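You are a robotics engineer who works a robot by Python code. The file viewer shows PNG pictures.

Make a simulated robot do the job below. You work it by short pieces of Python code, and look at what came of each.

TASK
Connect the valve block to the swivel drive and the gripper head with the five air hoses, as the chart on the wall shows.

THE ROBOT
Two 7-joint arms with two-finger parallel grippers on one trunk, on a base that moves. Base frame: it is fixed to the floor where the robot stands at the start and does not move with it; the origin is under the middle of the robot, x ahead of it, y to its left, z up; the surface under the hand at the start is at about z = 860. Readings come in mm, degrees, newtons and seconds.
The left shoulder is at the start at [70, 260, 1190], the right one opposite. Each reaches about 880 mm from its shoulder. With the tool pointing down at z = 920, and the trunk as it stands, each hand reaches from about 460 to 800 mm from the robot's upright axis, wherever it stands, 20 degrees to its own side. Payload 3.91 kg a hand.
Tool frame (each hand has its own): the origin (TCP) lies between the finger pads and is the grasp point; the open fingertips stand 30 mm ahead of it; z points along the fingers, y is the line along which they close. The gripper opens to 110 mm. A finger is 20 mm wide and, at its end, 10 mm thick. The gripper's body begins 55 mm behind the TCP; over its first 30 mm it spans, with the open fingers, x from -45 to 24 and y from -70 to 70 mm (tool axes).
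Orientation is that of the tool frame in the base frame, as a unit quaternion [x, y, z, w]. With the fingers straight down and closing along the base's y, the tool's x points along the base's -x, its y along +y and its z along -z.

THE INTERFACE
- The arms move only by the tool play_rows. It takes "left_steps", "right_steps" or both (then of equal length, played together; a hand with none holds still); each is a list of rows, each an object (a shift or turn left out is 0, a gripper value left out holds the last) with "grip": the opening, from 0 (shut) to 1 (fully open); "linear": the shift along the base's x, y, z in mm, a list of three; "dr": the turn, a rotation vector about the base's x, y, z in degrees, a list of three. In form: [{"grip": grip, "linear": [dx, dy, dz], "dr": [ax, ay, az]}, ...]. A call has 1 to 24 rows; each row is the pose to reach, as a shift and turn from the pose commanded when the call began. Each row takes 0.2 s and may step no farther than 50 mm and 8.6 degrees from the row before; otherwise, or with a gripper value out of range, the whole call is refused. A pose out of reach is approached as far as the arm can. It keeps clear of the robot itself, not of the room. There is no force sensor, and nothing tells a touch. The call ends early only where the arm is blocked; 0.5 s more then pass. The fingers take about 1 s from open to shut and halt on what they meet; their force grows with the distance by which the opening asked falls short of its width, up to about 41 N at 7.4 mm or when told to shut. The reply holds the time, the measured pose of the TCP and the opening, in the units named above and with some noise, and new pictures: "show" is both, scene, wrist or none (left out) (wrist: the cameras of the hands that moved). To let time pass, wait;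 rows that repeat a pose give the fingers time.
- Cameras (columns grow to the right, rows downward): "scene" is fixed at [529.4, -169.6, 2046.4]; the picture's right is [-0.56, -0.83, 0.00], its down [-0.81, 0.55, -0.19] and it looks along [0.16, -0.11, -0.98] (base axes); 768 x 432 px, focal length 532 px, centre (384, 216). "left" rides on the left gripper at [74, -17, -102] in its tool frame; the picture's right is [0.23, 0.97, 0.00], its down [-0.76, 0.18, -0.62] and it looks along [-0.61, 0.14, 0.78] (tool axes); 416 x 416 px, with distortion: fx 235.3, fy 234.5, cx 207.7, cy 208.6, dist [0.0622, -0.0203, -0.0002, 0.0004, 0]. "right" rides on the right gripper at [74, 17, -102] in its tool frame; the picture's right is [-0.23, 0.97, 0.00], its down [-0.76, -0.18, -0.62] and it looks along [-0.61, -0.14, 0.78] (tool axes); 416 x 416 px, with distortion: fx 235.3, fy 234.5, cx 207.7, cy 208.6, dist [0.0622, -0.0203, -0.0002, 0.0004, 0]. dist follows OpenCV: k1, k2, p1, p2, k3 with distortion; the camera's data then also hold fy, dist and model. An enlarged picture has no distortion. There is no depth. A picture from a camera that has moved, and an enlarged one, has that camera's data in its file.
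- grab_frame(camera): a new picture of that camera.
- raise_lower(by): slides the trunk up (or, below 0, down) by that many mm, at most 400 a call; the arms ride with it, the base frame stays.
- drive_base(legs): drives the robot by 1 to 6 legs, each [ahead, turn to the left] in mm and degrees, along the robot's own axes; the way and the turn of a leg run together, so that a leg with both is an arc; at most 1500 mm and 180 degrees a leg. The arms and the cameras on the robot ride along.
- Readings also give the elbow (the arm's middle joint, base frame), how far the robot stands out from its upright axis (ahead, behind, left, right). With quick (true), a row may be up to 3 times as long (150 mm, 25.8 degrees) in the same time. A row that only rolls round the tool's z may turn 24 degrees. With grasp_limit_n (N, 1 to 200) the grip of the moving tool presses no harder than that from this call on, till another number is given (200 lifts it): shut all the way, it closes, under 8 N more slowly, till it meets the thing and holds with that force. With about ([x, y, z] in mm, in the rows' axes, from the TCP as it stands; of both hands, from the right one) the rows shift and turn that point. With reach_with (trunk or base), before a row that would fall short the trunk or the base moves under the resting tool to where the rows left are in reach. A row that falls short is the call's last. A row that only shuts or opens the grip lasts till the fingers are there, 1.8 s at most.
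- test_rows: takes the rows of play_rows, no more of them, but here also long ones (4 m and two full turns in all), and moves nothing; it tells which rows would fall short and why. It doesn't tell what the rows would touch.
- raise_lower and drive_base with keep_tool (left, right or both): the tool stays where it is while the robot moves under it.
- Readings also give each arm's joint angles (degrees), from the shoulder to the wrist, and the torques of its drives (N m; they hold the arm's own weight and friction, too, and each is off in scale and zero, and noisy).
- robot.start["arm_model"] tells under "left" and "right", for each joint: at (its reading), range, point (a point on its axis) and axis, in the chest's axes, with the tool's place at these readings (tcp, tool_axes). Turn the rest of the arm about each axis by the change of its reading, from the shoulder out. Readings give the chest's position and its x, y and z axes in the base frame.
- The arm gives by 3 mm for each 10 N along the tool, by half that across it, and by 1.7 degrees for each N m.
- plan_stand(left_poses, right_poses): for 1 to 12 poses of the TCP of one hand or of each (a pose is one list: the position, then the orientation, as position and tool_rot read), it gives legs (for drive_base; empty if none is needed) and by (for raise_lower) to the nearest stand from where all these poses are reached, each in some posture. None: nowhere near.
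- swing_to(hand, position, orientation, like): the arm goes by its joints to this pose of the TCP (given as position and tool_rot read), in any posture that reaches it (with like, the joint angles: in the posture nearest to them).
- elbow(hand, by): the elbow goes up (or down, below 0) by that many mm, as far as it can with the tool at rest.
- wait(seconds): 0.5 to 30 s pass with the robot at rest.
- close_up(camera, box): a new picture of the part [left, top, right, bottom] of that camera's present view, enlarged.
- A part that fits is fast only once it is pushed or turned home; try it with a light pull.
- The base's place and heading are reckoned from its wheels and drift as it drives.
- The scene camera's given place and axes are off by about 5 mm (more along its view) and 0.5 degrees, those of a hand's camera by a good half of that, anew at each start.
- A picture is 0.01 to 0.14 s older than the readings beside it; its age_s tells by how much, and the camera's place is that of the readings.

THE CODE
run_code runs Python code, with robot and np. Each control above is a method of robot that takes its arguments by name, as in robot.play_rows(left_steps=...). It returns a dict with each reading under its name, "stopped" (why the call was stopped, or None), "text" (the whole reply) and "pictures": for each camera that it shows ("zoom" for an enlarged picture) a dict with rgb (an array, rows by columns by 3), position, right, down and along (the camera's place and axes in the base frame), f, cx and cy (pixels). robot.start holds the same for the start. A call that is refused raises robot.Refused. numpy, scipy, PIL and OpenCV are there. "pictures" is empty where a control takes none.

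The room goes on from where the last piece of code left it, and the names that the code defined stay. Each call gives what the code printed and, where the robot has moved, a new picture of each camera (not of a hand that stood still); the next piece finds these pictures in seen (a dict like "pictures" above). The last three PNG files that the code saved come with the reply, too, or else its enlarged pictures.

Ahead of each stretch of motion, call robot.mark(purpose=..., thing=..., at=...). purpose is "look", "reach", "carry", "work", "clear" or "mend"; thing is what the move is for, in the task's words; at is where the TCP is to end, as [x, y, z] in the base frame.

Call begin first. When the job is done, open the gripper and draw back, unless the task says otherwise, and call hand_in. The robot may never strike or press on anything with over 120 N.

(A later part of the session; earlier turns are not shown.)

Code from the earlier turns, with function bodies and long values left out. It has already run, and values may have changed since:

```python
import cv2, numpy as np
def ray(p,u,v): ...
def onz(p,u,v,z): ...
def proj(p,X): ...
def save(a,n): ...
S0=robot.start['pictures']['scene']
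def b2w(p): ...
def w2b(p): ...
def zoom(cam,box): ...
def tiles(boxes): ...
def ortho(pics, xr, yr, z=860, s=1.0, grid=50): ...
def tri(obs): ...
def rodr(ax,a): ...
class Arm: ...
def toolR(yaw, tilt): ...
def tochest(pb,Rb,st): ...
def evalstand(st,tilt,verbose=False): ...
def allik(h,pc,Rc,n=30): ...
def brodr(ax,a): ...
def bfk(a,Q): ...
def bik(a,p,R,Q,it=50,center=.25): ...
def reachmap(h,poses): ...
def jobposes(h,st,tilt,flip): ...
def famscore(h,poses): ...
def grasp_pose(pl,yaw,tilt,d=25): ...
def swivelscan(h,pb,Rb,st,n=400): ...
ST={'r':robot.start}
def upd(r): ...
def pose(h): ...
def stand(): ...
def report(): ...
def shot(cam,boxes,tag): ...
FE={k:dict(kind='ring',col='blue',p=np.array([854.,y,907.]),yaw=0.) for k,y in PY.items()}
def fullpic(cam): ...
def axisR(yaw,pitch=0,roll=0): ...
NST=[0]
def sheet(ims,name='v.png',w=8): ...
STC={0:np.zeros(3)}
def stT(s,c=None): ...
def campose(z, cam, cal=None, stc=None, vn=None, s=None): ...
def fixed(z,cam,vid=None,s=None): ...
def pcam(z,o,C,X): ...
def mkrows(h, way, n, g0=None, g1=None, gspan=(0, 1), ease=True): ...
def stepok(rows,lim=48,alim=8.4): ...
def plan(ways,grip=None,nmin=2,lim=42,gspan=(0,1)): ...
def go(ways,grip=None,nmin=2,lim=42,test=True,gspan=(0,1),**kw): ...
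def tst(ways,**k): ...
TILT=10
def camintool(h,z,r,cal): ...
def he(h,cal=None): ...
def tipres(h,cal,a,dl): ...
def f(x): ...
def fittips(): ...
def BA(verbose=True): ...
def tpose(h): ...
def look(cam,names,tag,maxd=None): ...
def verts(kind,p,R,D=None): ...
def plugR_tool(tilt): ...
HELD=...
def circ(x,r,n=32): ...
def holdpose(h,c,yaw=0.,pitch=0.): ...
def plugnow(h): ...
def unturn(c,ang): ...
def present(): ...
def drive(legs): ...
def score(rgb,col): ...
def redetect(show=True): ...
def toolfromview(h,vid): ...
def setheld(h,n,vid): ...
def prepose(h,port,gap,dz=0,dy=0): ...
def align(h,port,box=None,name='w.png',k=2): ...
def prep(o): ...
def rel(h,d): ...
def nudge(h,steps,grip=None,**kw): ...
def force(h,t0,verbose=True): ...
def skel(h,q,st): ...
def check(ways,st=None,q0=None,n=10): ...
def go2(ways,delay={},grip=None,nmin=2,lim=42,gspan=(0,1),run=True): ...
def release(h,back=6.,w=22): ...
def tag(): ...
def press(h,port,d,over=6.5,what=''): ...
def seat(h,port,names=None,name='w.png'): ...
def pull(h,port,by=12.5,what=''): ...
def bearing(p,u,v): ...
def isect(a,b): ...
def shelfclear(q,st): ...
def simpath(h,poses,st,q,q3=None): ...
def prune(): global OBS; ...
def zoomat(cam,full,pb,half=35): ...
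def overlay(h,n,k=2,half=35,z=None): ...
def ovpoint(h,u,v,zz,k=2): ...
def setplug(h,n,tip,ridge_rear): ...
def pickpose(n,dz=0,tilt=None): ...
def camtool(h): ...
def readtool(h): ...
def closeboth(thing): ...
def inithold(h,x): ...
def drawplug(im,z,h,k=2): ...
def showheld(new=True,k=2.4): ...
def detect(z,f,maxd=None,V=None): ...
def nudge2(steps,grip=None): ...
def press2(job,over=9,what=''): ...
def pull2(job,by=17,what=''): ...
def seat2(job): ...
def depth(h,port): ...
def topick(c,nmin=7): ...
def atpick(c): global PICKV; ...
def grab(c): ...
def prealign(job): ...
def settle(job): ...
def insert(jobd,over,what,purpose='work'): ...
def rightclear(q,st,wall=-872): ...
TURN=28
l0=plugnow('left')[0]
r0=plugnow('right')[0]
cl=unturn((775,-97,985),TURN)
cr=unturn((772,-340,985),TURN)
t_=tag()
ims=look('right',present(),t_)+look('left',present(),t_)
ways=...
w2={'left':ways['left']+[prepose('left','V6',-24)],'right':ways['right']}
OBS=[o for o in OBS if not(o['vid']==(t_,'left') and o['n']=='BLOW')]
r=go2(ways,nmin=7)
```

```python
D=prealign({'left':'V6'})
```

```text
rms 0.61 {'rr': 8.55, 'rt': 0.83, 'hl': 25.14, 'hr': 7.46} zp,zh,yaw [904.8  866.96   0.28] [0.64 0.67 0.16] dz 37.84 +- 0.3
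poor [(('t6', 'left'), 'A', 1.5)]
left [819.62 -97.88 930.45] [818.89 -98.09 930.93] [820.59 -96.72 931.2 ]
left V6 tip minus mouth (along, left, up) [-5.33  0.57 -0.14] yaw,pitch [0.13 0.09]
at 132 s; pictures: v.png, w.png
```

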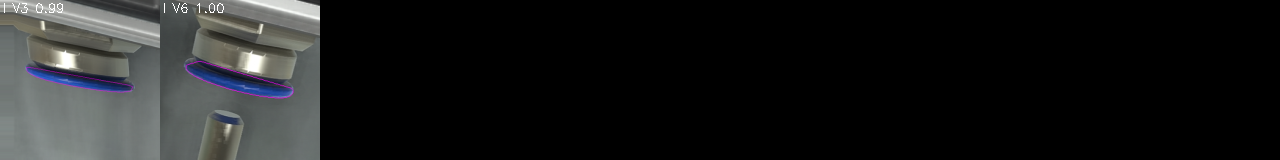

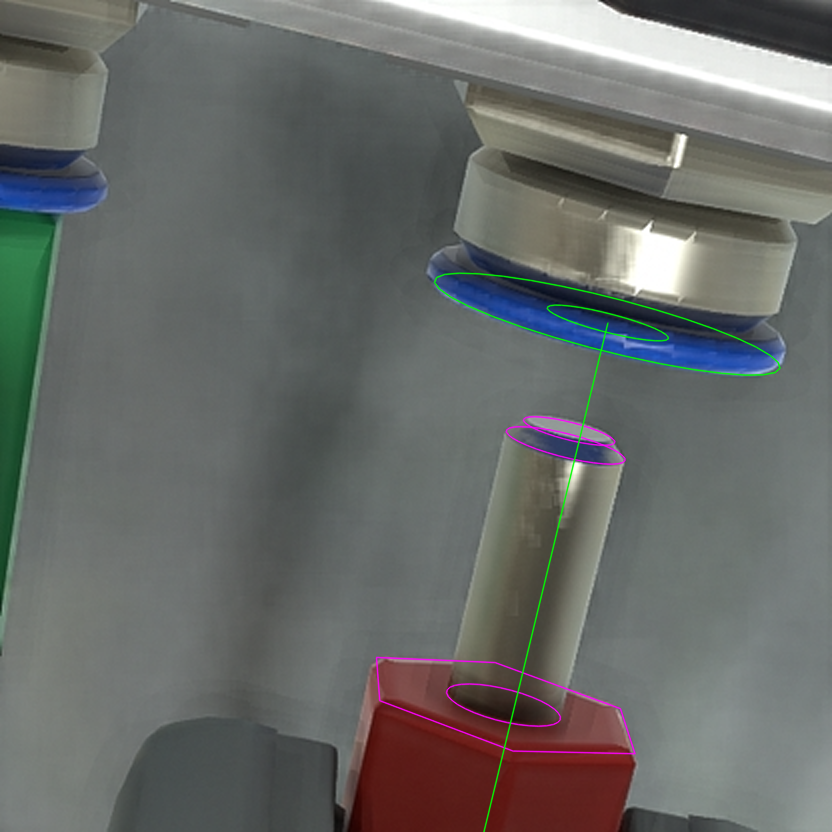

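```python
insert({'left':('V6',np.array([-5.3,0.45,0.0]))},8.5,'red air hose into valve 6'); print(camtool('left')[0],readtool('left')[0],prepose('left','V6',-13.8)[0])
```

```text
left asked [12.3  -0.39  0.  ] moved [8.71 0.31 0.2 ] grip 14.0
hand pushes with (bx,by,z) N [3.8 0.2 0. ] res [-0.16 -0.19  0.13 -0.08 -0.03 -0.    0.01]
rms 0.61 {'rr': 8.55, 'rt': 0.83, 'hl': 25.15, 'hr': 7.46} zp,zh,yaw [904.75 866.92   0.28] [0.64 0.67 0.16] dz 37.83 +- 0.3
poor [(('t6', 'left'), 'A', 1.5)]
left depth, left, up [ 4.29  0.16 -0.23]
left asked [15.3  0.   0. ] moved [ 9.59 -0.02 -0.9 ] grip 14.0
hand pushes with (bx,by,z) N [16.4 -0.5  1.1] res [ 0.25 -0.88 -0.13  0.35 -0.06 -0.1   0.07]
rms 0.61 {'rr': 8.55, 'rt': 0.83, 'hl': 25.15, 'hr': 7.46} zp,zh,yaw [904.75 866.92   0.28] [0.64 0.67 0.16] dz 37.83 +- 0.3
poor [(('t6', 'left'), 'A', 1.5)]
left V6 tip minus mouth (along, left, up) [13.13  1.63 -0.74] yaw,pitch [-0.15 -1.11]
[839.6  -97.13 930.34] [838.62 -96.49 930.5 ] [838.8  -98.28 930.6 ]
at 134 s; pictures: scene, right, left, w.png
```

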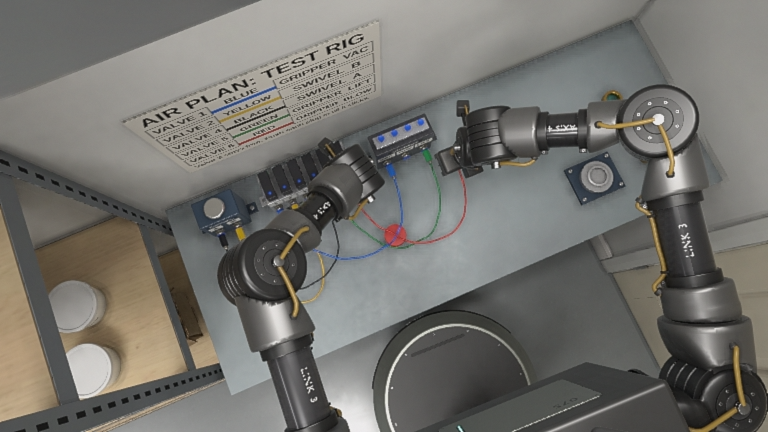

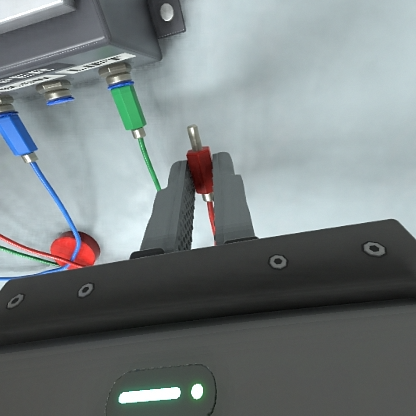

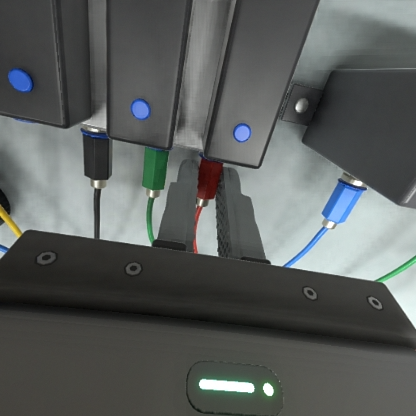

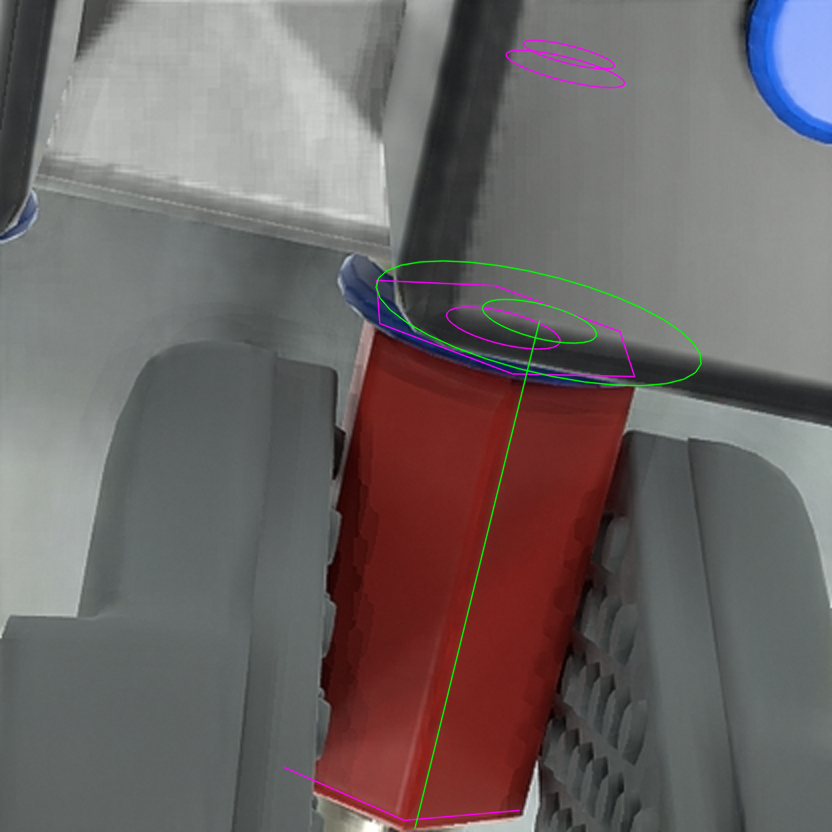

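```python
pull2({'left':'V6'},by=12,what='red plug in valve 6')
pl,Rl=tpose('left')
ways={'left':[(pl+[-6,0,40],Rl),grasp_pose((765,-50,1010),0,TILT),grasp_pose((700,-15,1050),0,TILT)],
      'right':[prepose('right','BLOW',14,28,-14),prepose('right','BLOW',5)]}
check({'left':ways['left']}); check(ways)
print([int(shelfclear(q,stand())) for q in simpath('left',ways['left'],stand(),np.array(ST['r']['left_joint angles']))])
```

```text
left asked [-12   0   0] moved [ 0.53 -0.1  -1.1 ] grip 14.0
hand pushes with (bx,by,z) N [-9.9  1.9  2.7] res [ 0.18 -0.1  -0.06  0.42 -0.01 -0.08  0.13]
rms 0.61 {'rr': 8.54, 'rt': 0.82, 'hl': 25.15, 'hr': 7.46} zp,zh,yaw [904.75 866.91   0.28] [0.64 0.67 0.16] dz 37.84 +- 0.3
poor [(('t6', 'left'), 'A', 1.6)]
left V6 tip minus mouth (along, left, up) [14.23 -0.54  1.12] yaw,pitch [0.06 0.69]
left margins [25, 21, 19, 17, 16, 16, 16, 16, 16, 17] q [ 117.   23. -114.  125.  -67.    3.   10.] elbow [ 634.  203. 1424.]
arm-arm axis dist [163, 161, 164, 176, 196, 218, 238, 258, 272, 281]
shelf dist [267, 260, 251, 233, 211, 192, 178, 167, 158, 151] right most -515
left margins [25, 21, 19, 17, 16, 16, 16, 16, 16, 17] q [ 117.   23. -114.  125.  -67.    3.   10.] elbow [ 634.  203. 1424.]
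right margins [20, 19, 19, 18, 18, 18, 18, 18, 18, 19] q [  92.    2. -113.   75.  -65.   -2.  -18.] elbow [ 669. -429. 1274.]
arm-arm axis dist [152, 139, 128, 130, 142, 161, 174, 184, 197, 210]
shelf dist [267, 260, 251, 233, 211, 192, 178, 167, 158, 151] right most -508
[163, 97, 59]
at 135 s; pictures: scene, right, w.png
```

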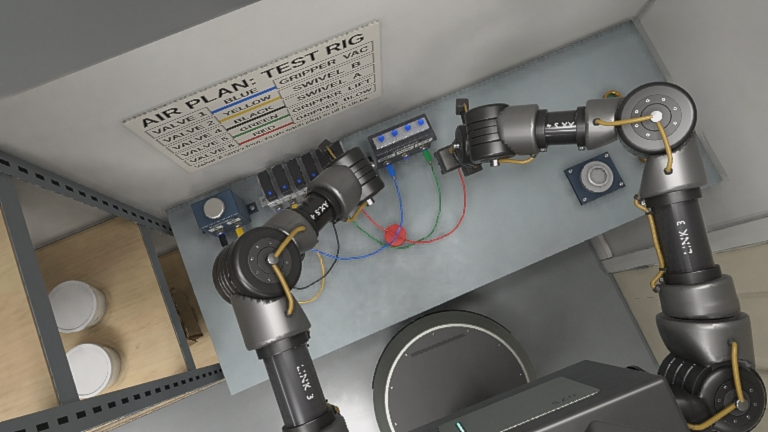

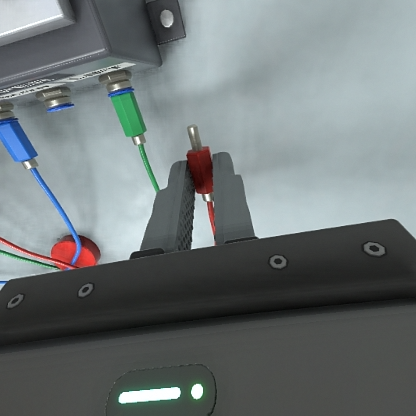

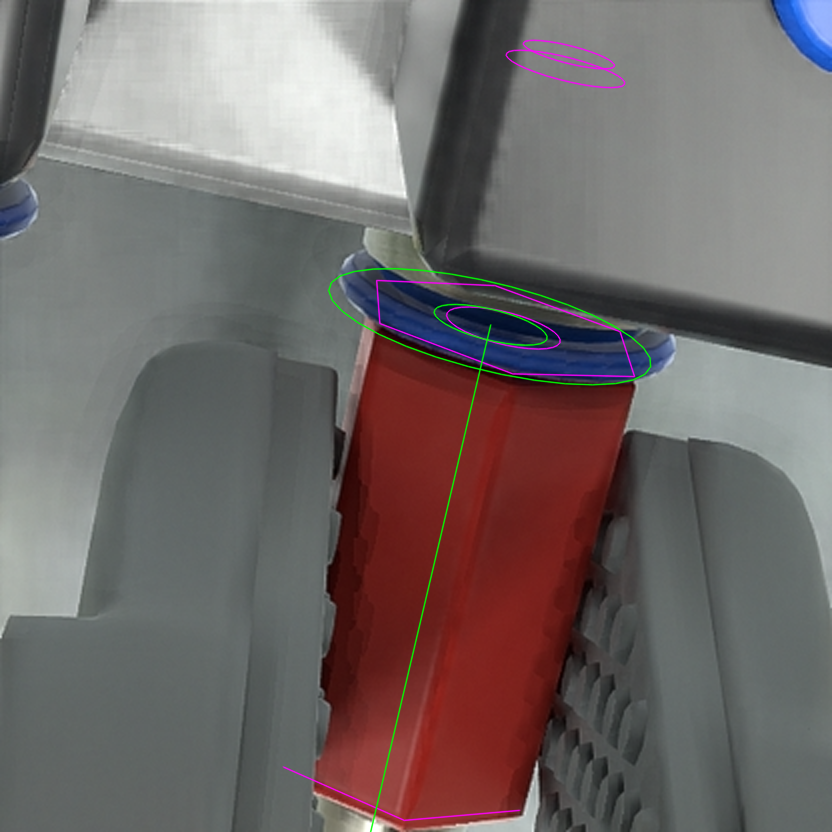

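```python
robot.mark(purpose='clear',thing='red plug in valve 6',at=b2w(ways['left'][-1][0]).tolist())
r=release('left',5.5,22); FE['V6']['gone']=True
t_=tag(); look('right',['BLOW'],t_); BA(False)
pl,Rl=tpose('left'); ways['left'][0]=(pl+[-6,0,40],Rl)
robot.mark(purpose='carry',thing='red air hose to gripper port BLOW',at=b2w(ways['right'][-1][0]).tolist())
r=go2(ways,delay={'right':4},nmin={'left':9,'right':7},grip={'left':60},gspan=(.4,1))
```

```text
asked [5.5 0.  0. ] moved [1.33 1.49 1.8 ] grip 22.1 torques [24.28, 0.44, 5.47, -2.22, -0.22, -0.12, -0.07]
rms 0.61 {'rr': 8.54, 'rt': 0.82, 'hl': 25.15, 'hr': 7.46} zp,zh,yaw [904.75 866.91   0.29] [0.64 0.67 0.16] dz 37.84 +- 0.3
poor [(('t6', 'left'), 'A', 1.5)]
11 rows: every row is in reach
t 138.8 stand [ 226.9 -170.3   -1.7 1274.9]
left [ 695.1  -20.9 1073.9] yaw,tilt,roll [ 0.1  9.9 -0.1] grip 60.1 q [ 118   23 -116  125  -65    3   11] elbow [ 633.  194. 1434.]
right [ 818.6 -237.6  931.6] yaw,tilt,roll [-0.  10.3  0.1] grip 13.8 q [  94    1 -117   76  -61    1  -15] elbow [ 665. -427. 1286.]
at 139 s; pictures: scene, right, left, 818_zoom.png
```

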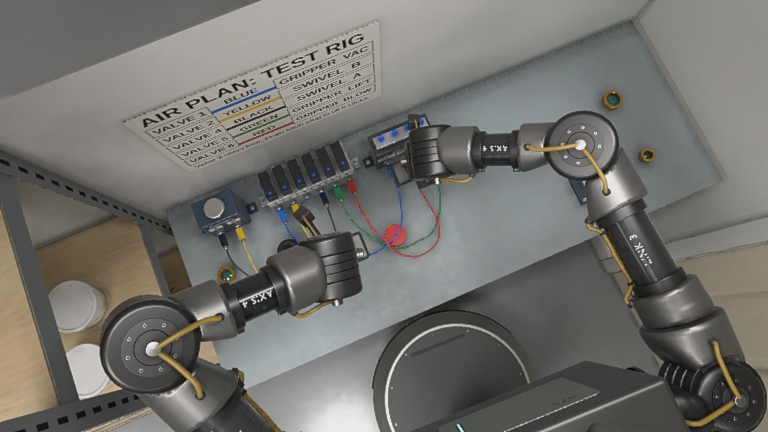

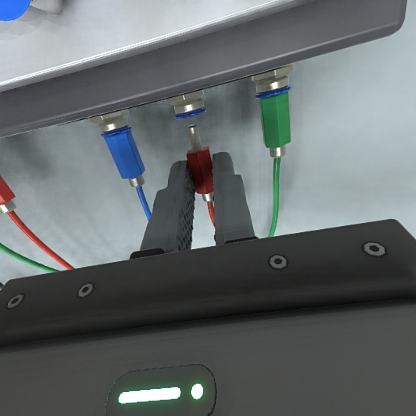

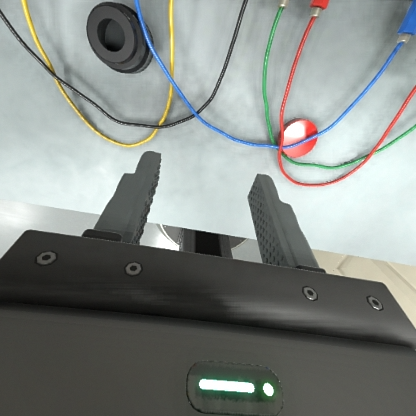

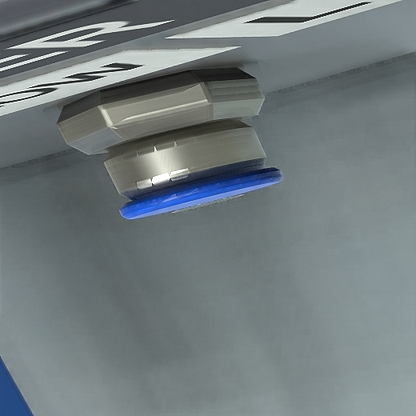

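```python
D=prealign({'right':'BLOW'})
```

```text
rms 0.61 {'rr': 8.54, 'rt': 0.82, 'hl': 25.15, 'hr': 7.46} zp,zh,yaw [904.73 866.91   0.29] [0.65 0.67 0.16] dz 37.82 +- 0.3
poor [(('t6', 'left'), 'A', 1.6)]
right [ 820.04 -234.56  931.59] [ 819.06 -234.46  931.33] [ 819.75 -234.39  931.6 ]
right BLOW tip minus mouth (along, left, up) [-5.32  1.03  1.3 ] yaw,pitch [-0.23  0.  ]
at 139 s; pictures: v.png, w.png
```

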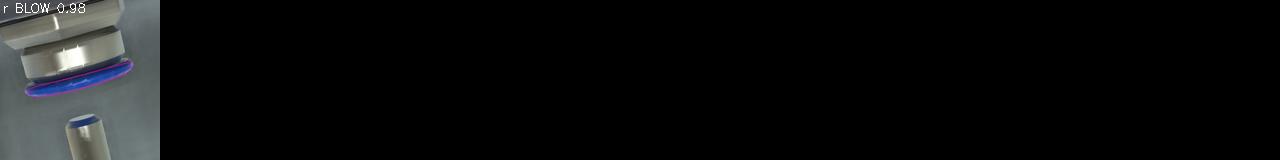

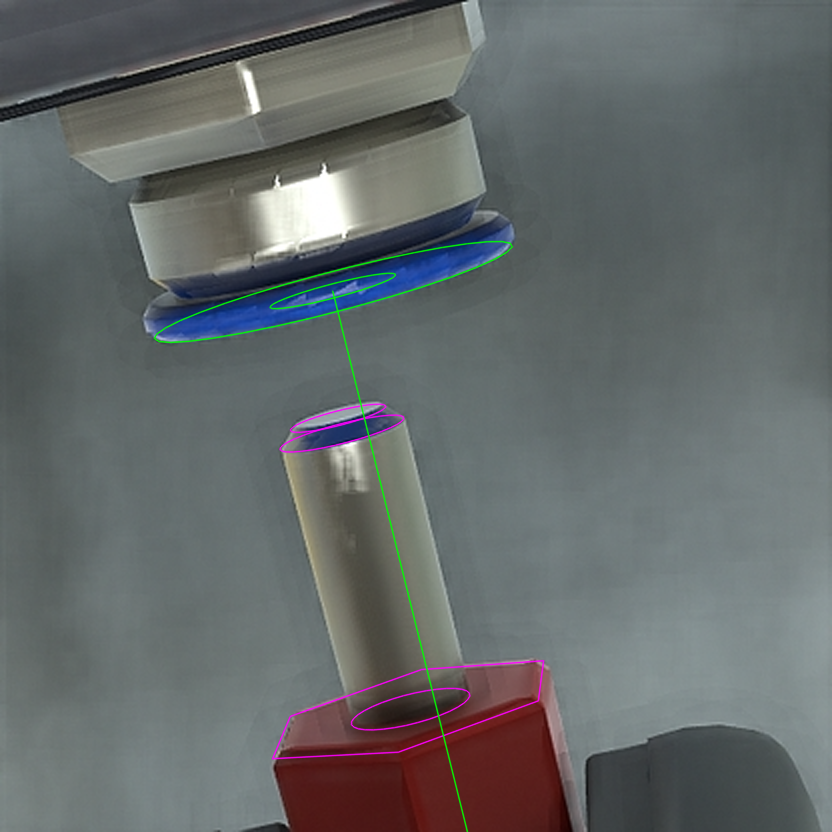

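```python
insert({'right':('BLOW',np.array([-5.3,0.95,1.05]))},8.5,'red air hose into gripper port BLOW'); print(camtool('right')[0],readtool('right')[0],prepose('right','BLOW',-13.8)[0])
```

```text
right asked [12.3  -0.89 -1.05] moved [11.28 -0.81 -0.4 ] grip 13.8
hand pushes with (bx,by,z) N [2.6 0.  0.3] res [ 0.18 -0.26 -0.17  0.13 -0.01 -0.03  0.05]
rms 0.61 {'rr': 8.54, 'rt': 0.82, 'hl': 25.15, 'hr': 7.46} zp,zh,yaw [904.73 866.91   0.29] [0.64 0.67 0.16] dz 37.83 +- 0.3
poor [(('t6', 'left'), 'A', 1.6)]
right depth, left, up [5.66 0.35 0.92]
right asked [15.3  0.   0. ] moved [8.26 0.53 0.1 ] grip 13.8
hand pushes with (bx,by,z) N [18.1  0.8 -1.1] res [ 0.35  0.42 -0.37 -0.07  0.07  0.07  0.01]
rms 0.61 {'rr': 8.54, 'rt': 0.82, 'hl': 25.15, 'hr': 7.46} zp,zh,yaw [904.73 866.91   0.29] [0.64 0.67 0.16] dz 37.82 +- 0.3
poor [(('t6', 'left'), 'A', 1.5)]
right BLOW tip minus mouth (along, left, up) [13.67  0.83  0.7 ] yaw,pitch [-0.01 -0.54]
[ 839.02 -235.07  931.83] [ 839.28 -234.66  931.3 ] [ 839.17 -235.55  930.29]
at 141 s; pictures: scene, right, left, w.png
```

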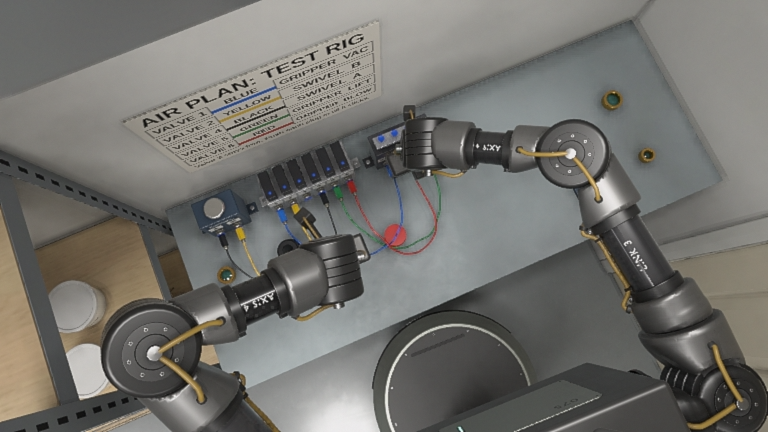

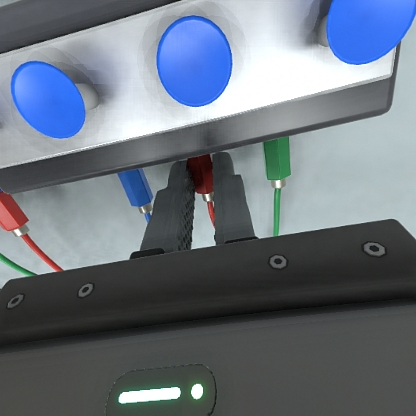

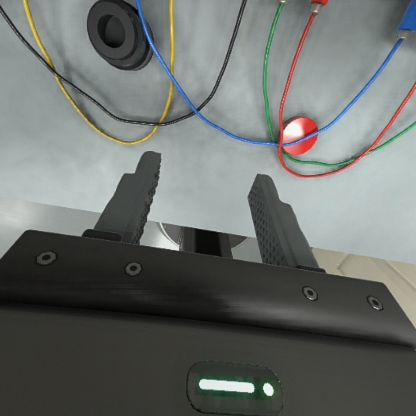

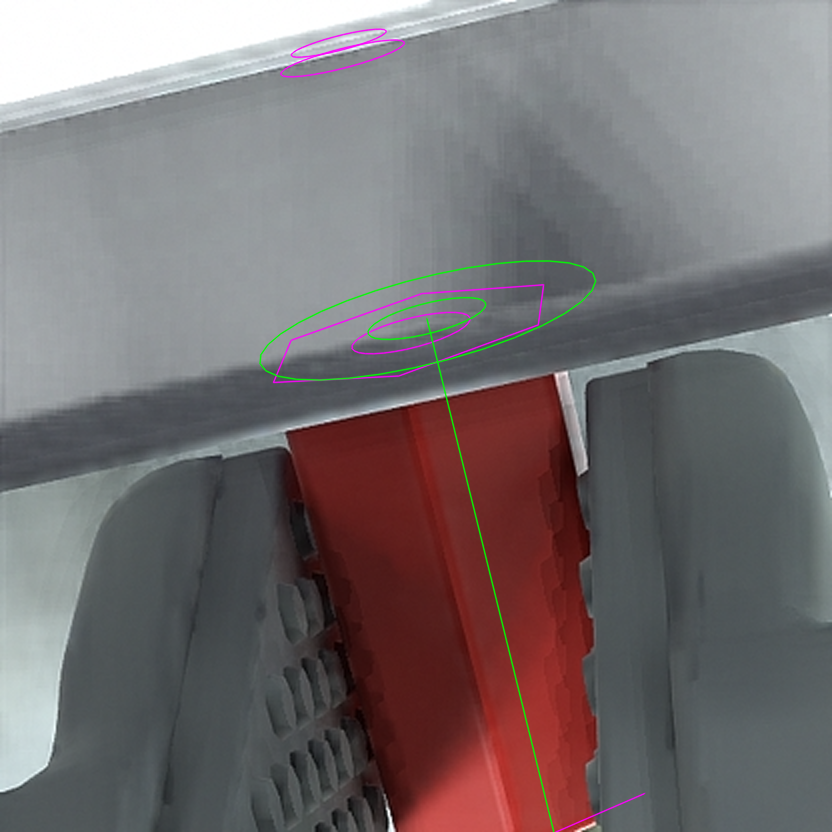

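```python
pull2({'right':'BLOW'},by=12,what='red plug in gripper port BLOW'); print(camtool('right')[0],readtool('right')[0])
```

```text
right asked [-12   0   0] moved [ 0.67 -0.27 -0.8 ] grip 13.8
hand pushes with (bx,by,z) N [-5.9 -1.6 -0.5] res [-0.13 -0.28 -0.04 -0.77 -0.01  0.12 -0.06]
rms 0.61 {'rr': 8.54, 'rt': 0.82, 'hl': 25.15, 'hr': 7.46} zp,zh,yaw [904.73 866.91   0.29] [0.64 0.67 0.16] dz 37.83 +- 0.3
poor [(('t6', 'left'), 'A', 1.6)]
right BLOW tip minus mouth (along, left, up) [14.84  0.66  0.56] yaw,pitch [-0.01  0.6 ]
[ 838.56 -234.81  931.87] [ 839.95 -234.93  930.5 ]
at 142 s; pictures: scene, left, w.png
```

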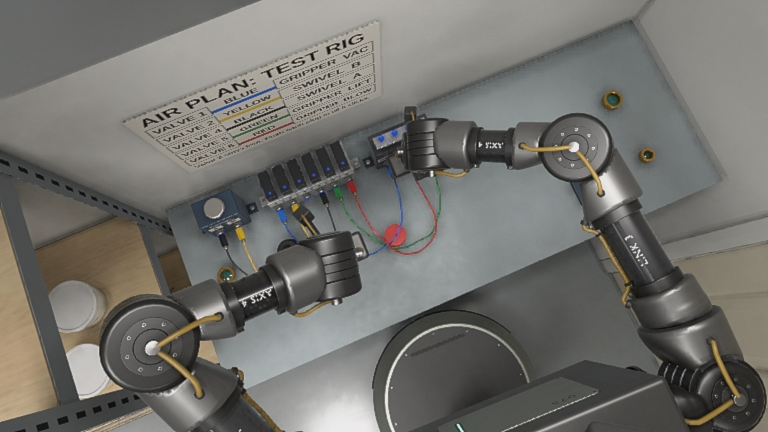

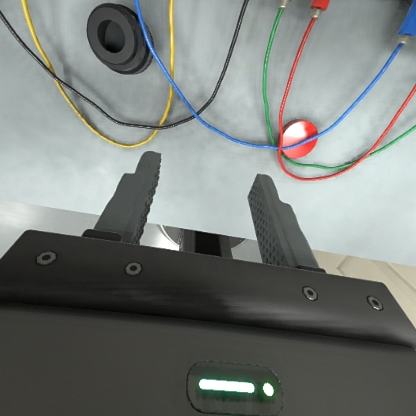

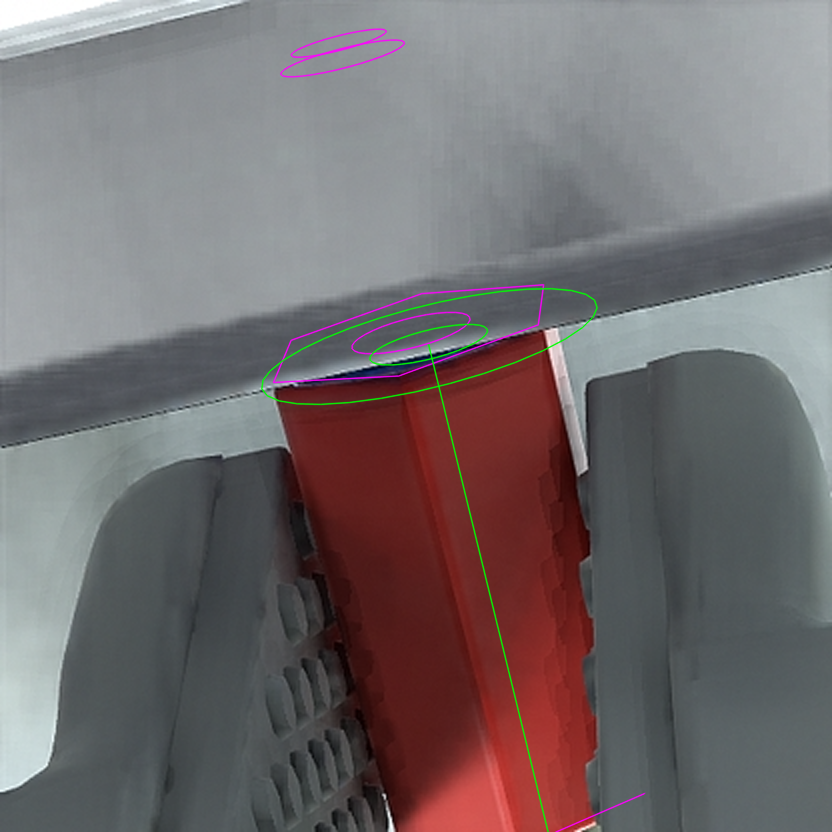

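```python
robot.mark(purpose='clear',thing='red plug in gripper port BLOW',at=b2w((690,-390,1075)).tolist())
r=release('right',3.5,23)
pr,Rr=tpose('right'); pl,Rl=tpose('left')
ways={'right':[(pr+[-6,0,42],Rr),grasp_pose((770,-305,1015),0,TILT),grasp_pose((690,-390,1050),0,TILT)],'left':[(pl+[-45,-15,0],Rl)]}
check(ways)
r=go2(ways,nmin=10,grip={'left':110,'right':110},gspan=(.4,1))
```

```text
asked [3.5 0.  0. ] moved [-0.8  -1.08 -0.8 ] grip 22.8 torques [22.59, 1.37, 5.07, -2.57, 0.01, -0.02, 0.18]
left margins [18, 18, 17, 16, 15, 14, 13, 12, 11, 10] q [ 119.   19. -114.  134.  -66.    2.   22.] elbow [ 634.  177. 1440.]
right margins [21, 18, 17, 16, 16, 16, 16, 16, 16, 16] q [ 117.   30. -115.  126.  -68.    2.    2.] elbow [ 594. -606. 1417.]
arm-arm axis dist [209, 203, 204, 217, 235, 244, 255, 269, 283, 294]
shelf dist [158, 159, 160, 162, 165, 168, 171, 173, 176, 178] right most -606
10 rows: every row is in reach
t 145.5 stand [ 226.9 -170.3   -1.7 1275.4]
left [ 651.3  -35.1 1073.9] yaw,tilt,roll [ 0.2 10.3 -0.2] grip 110.1 q [ 119   19 -115  134  -65    1   23] elbow [ 636.  170. 1443.]
right [ 683.5 -394.4 1073.6] yaw,tilt,roll [-0.1 10.   0.4] grip 109.7 q [ 114   32 -111  127  -72    2    2] elbow [ 595. -615. 1404.]
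at 146 s; pictures: scene, right, left
```

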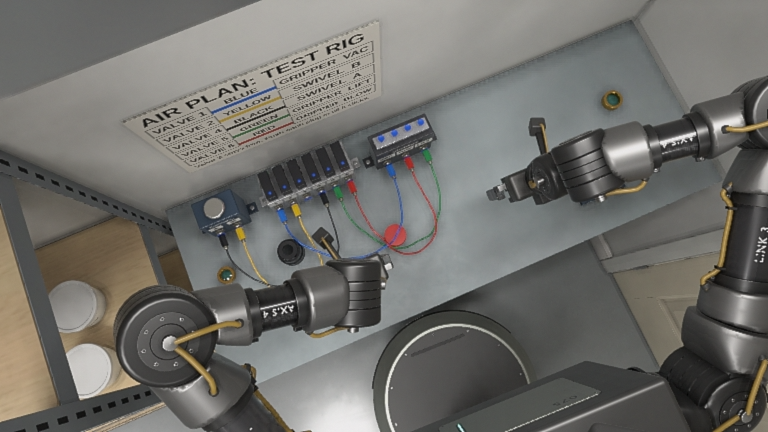

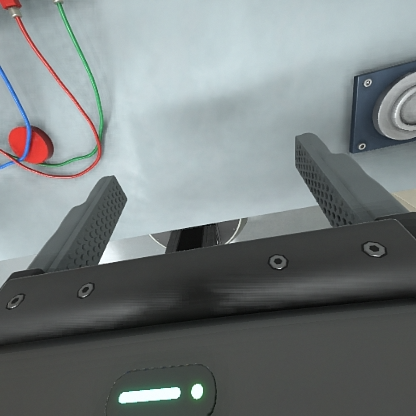

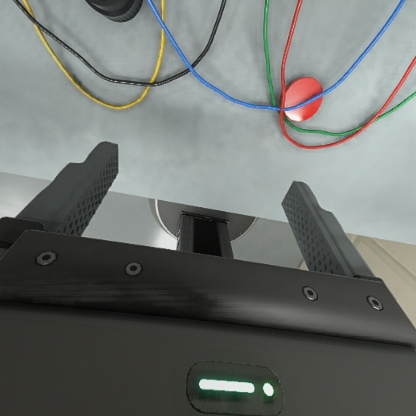

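```python
a=zoom('scene',[200,185,328,257]); b=zoom('scene',[260,155,388,227]); c=zoom('scene',[345,120,473,192]); d=zoom('scene',[200,190,456,334])
save(np.vstack([np.hstack([a['rgb'],b['rgb']]),np.hstack([c['rgb'],d['rgb']])]),'w.png')
now=fullpic('scene'); 
o0=ortho([fixed(S0,'scene')],(520,980),(-900,310),s=1.0,z=868); o1=ortho([fixed(now,'scene')],(520,980),(-900,310),s=1.0,z=868)
save(np.vstack([o0,o1]),'v.png')
```

```text
at 146 s; pictures: w.png, v.png
```

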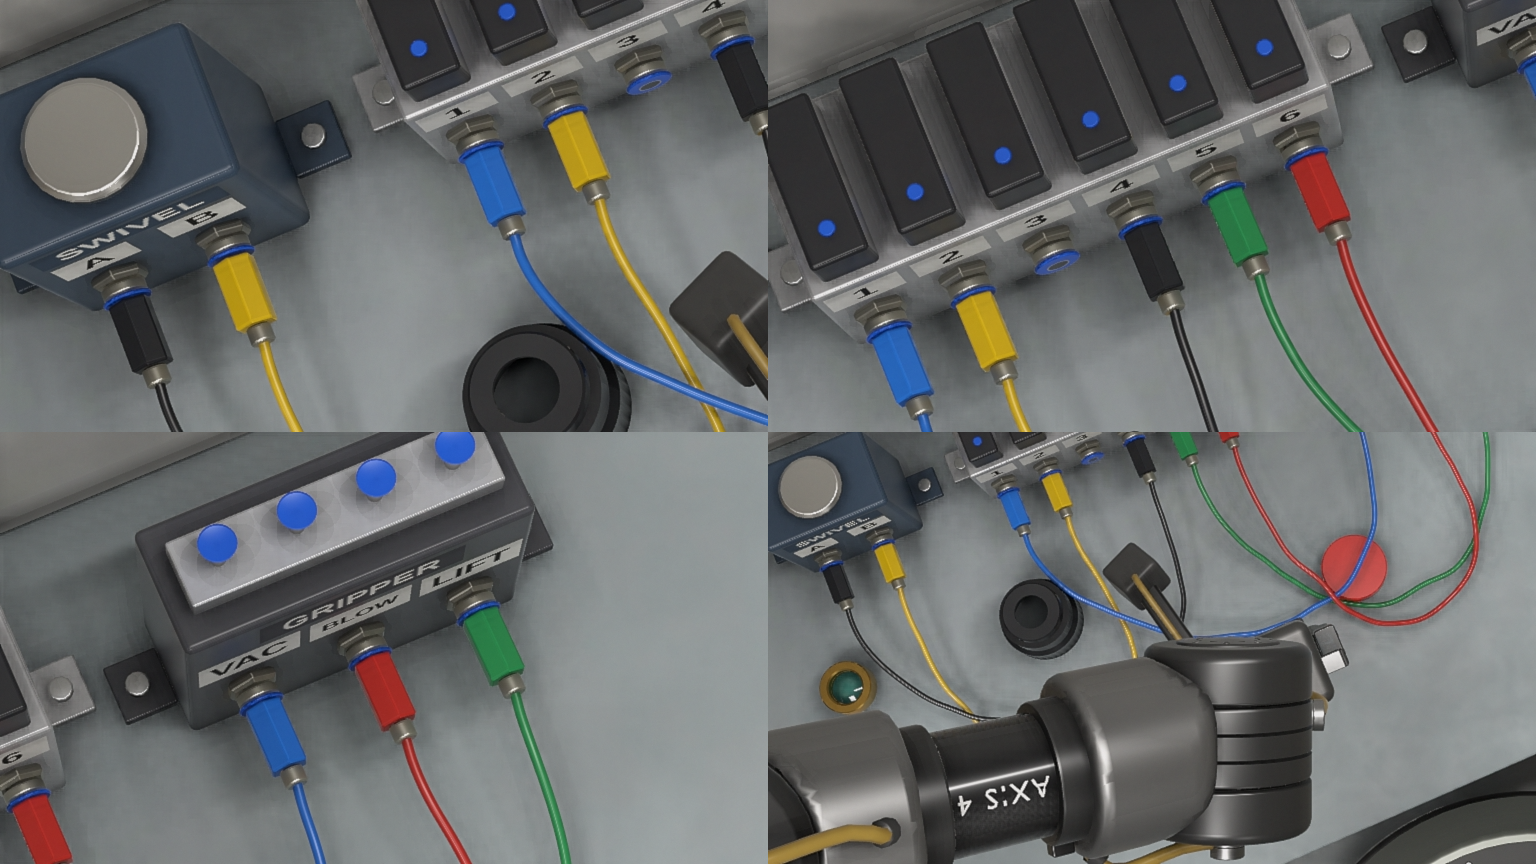

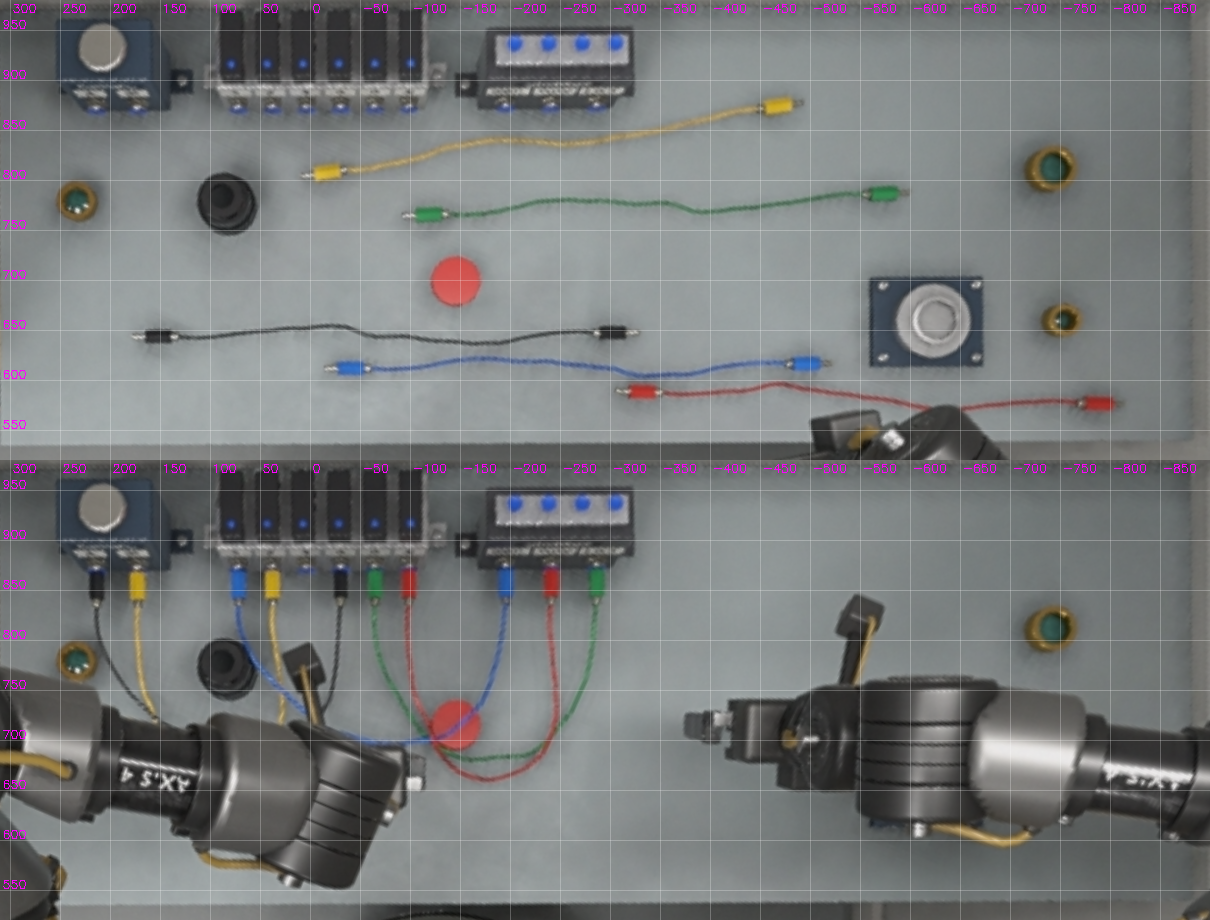

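```python
z=zoom('scene',[110,10,400,180])
M=cv2.getPerspectiveTransform(np.float32([[45,283],[700,28],[706,214],[220,413]]),np.float32([[0,0],[900,0],[900,600],[0,600]]))
save(cv2.warpPerspective(z['rgb'],M,(900,600),flags=cv2.INTER_CUBIC),'w.png')
```

```text
at 146 s; pictures: w.png
```

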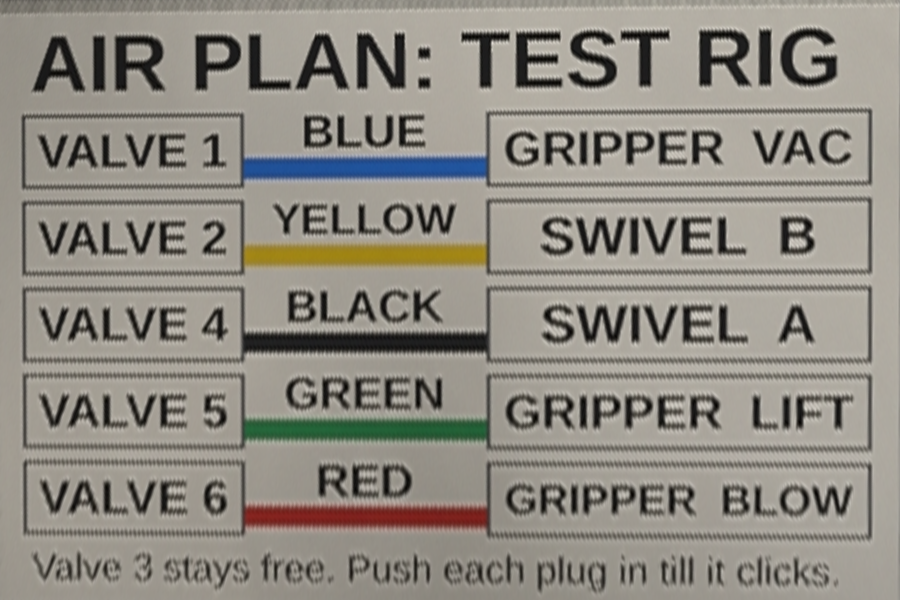

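Request:
hand_in()

```text
Handed in.
```

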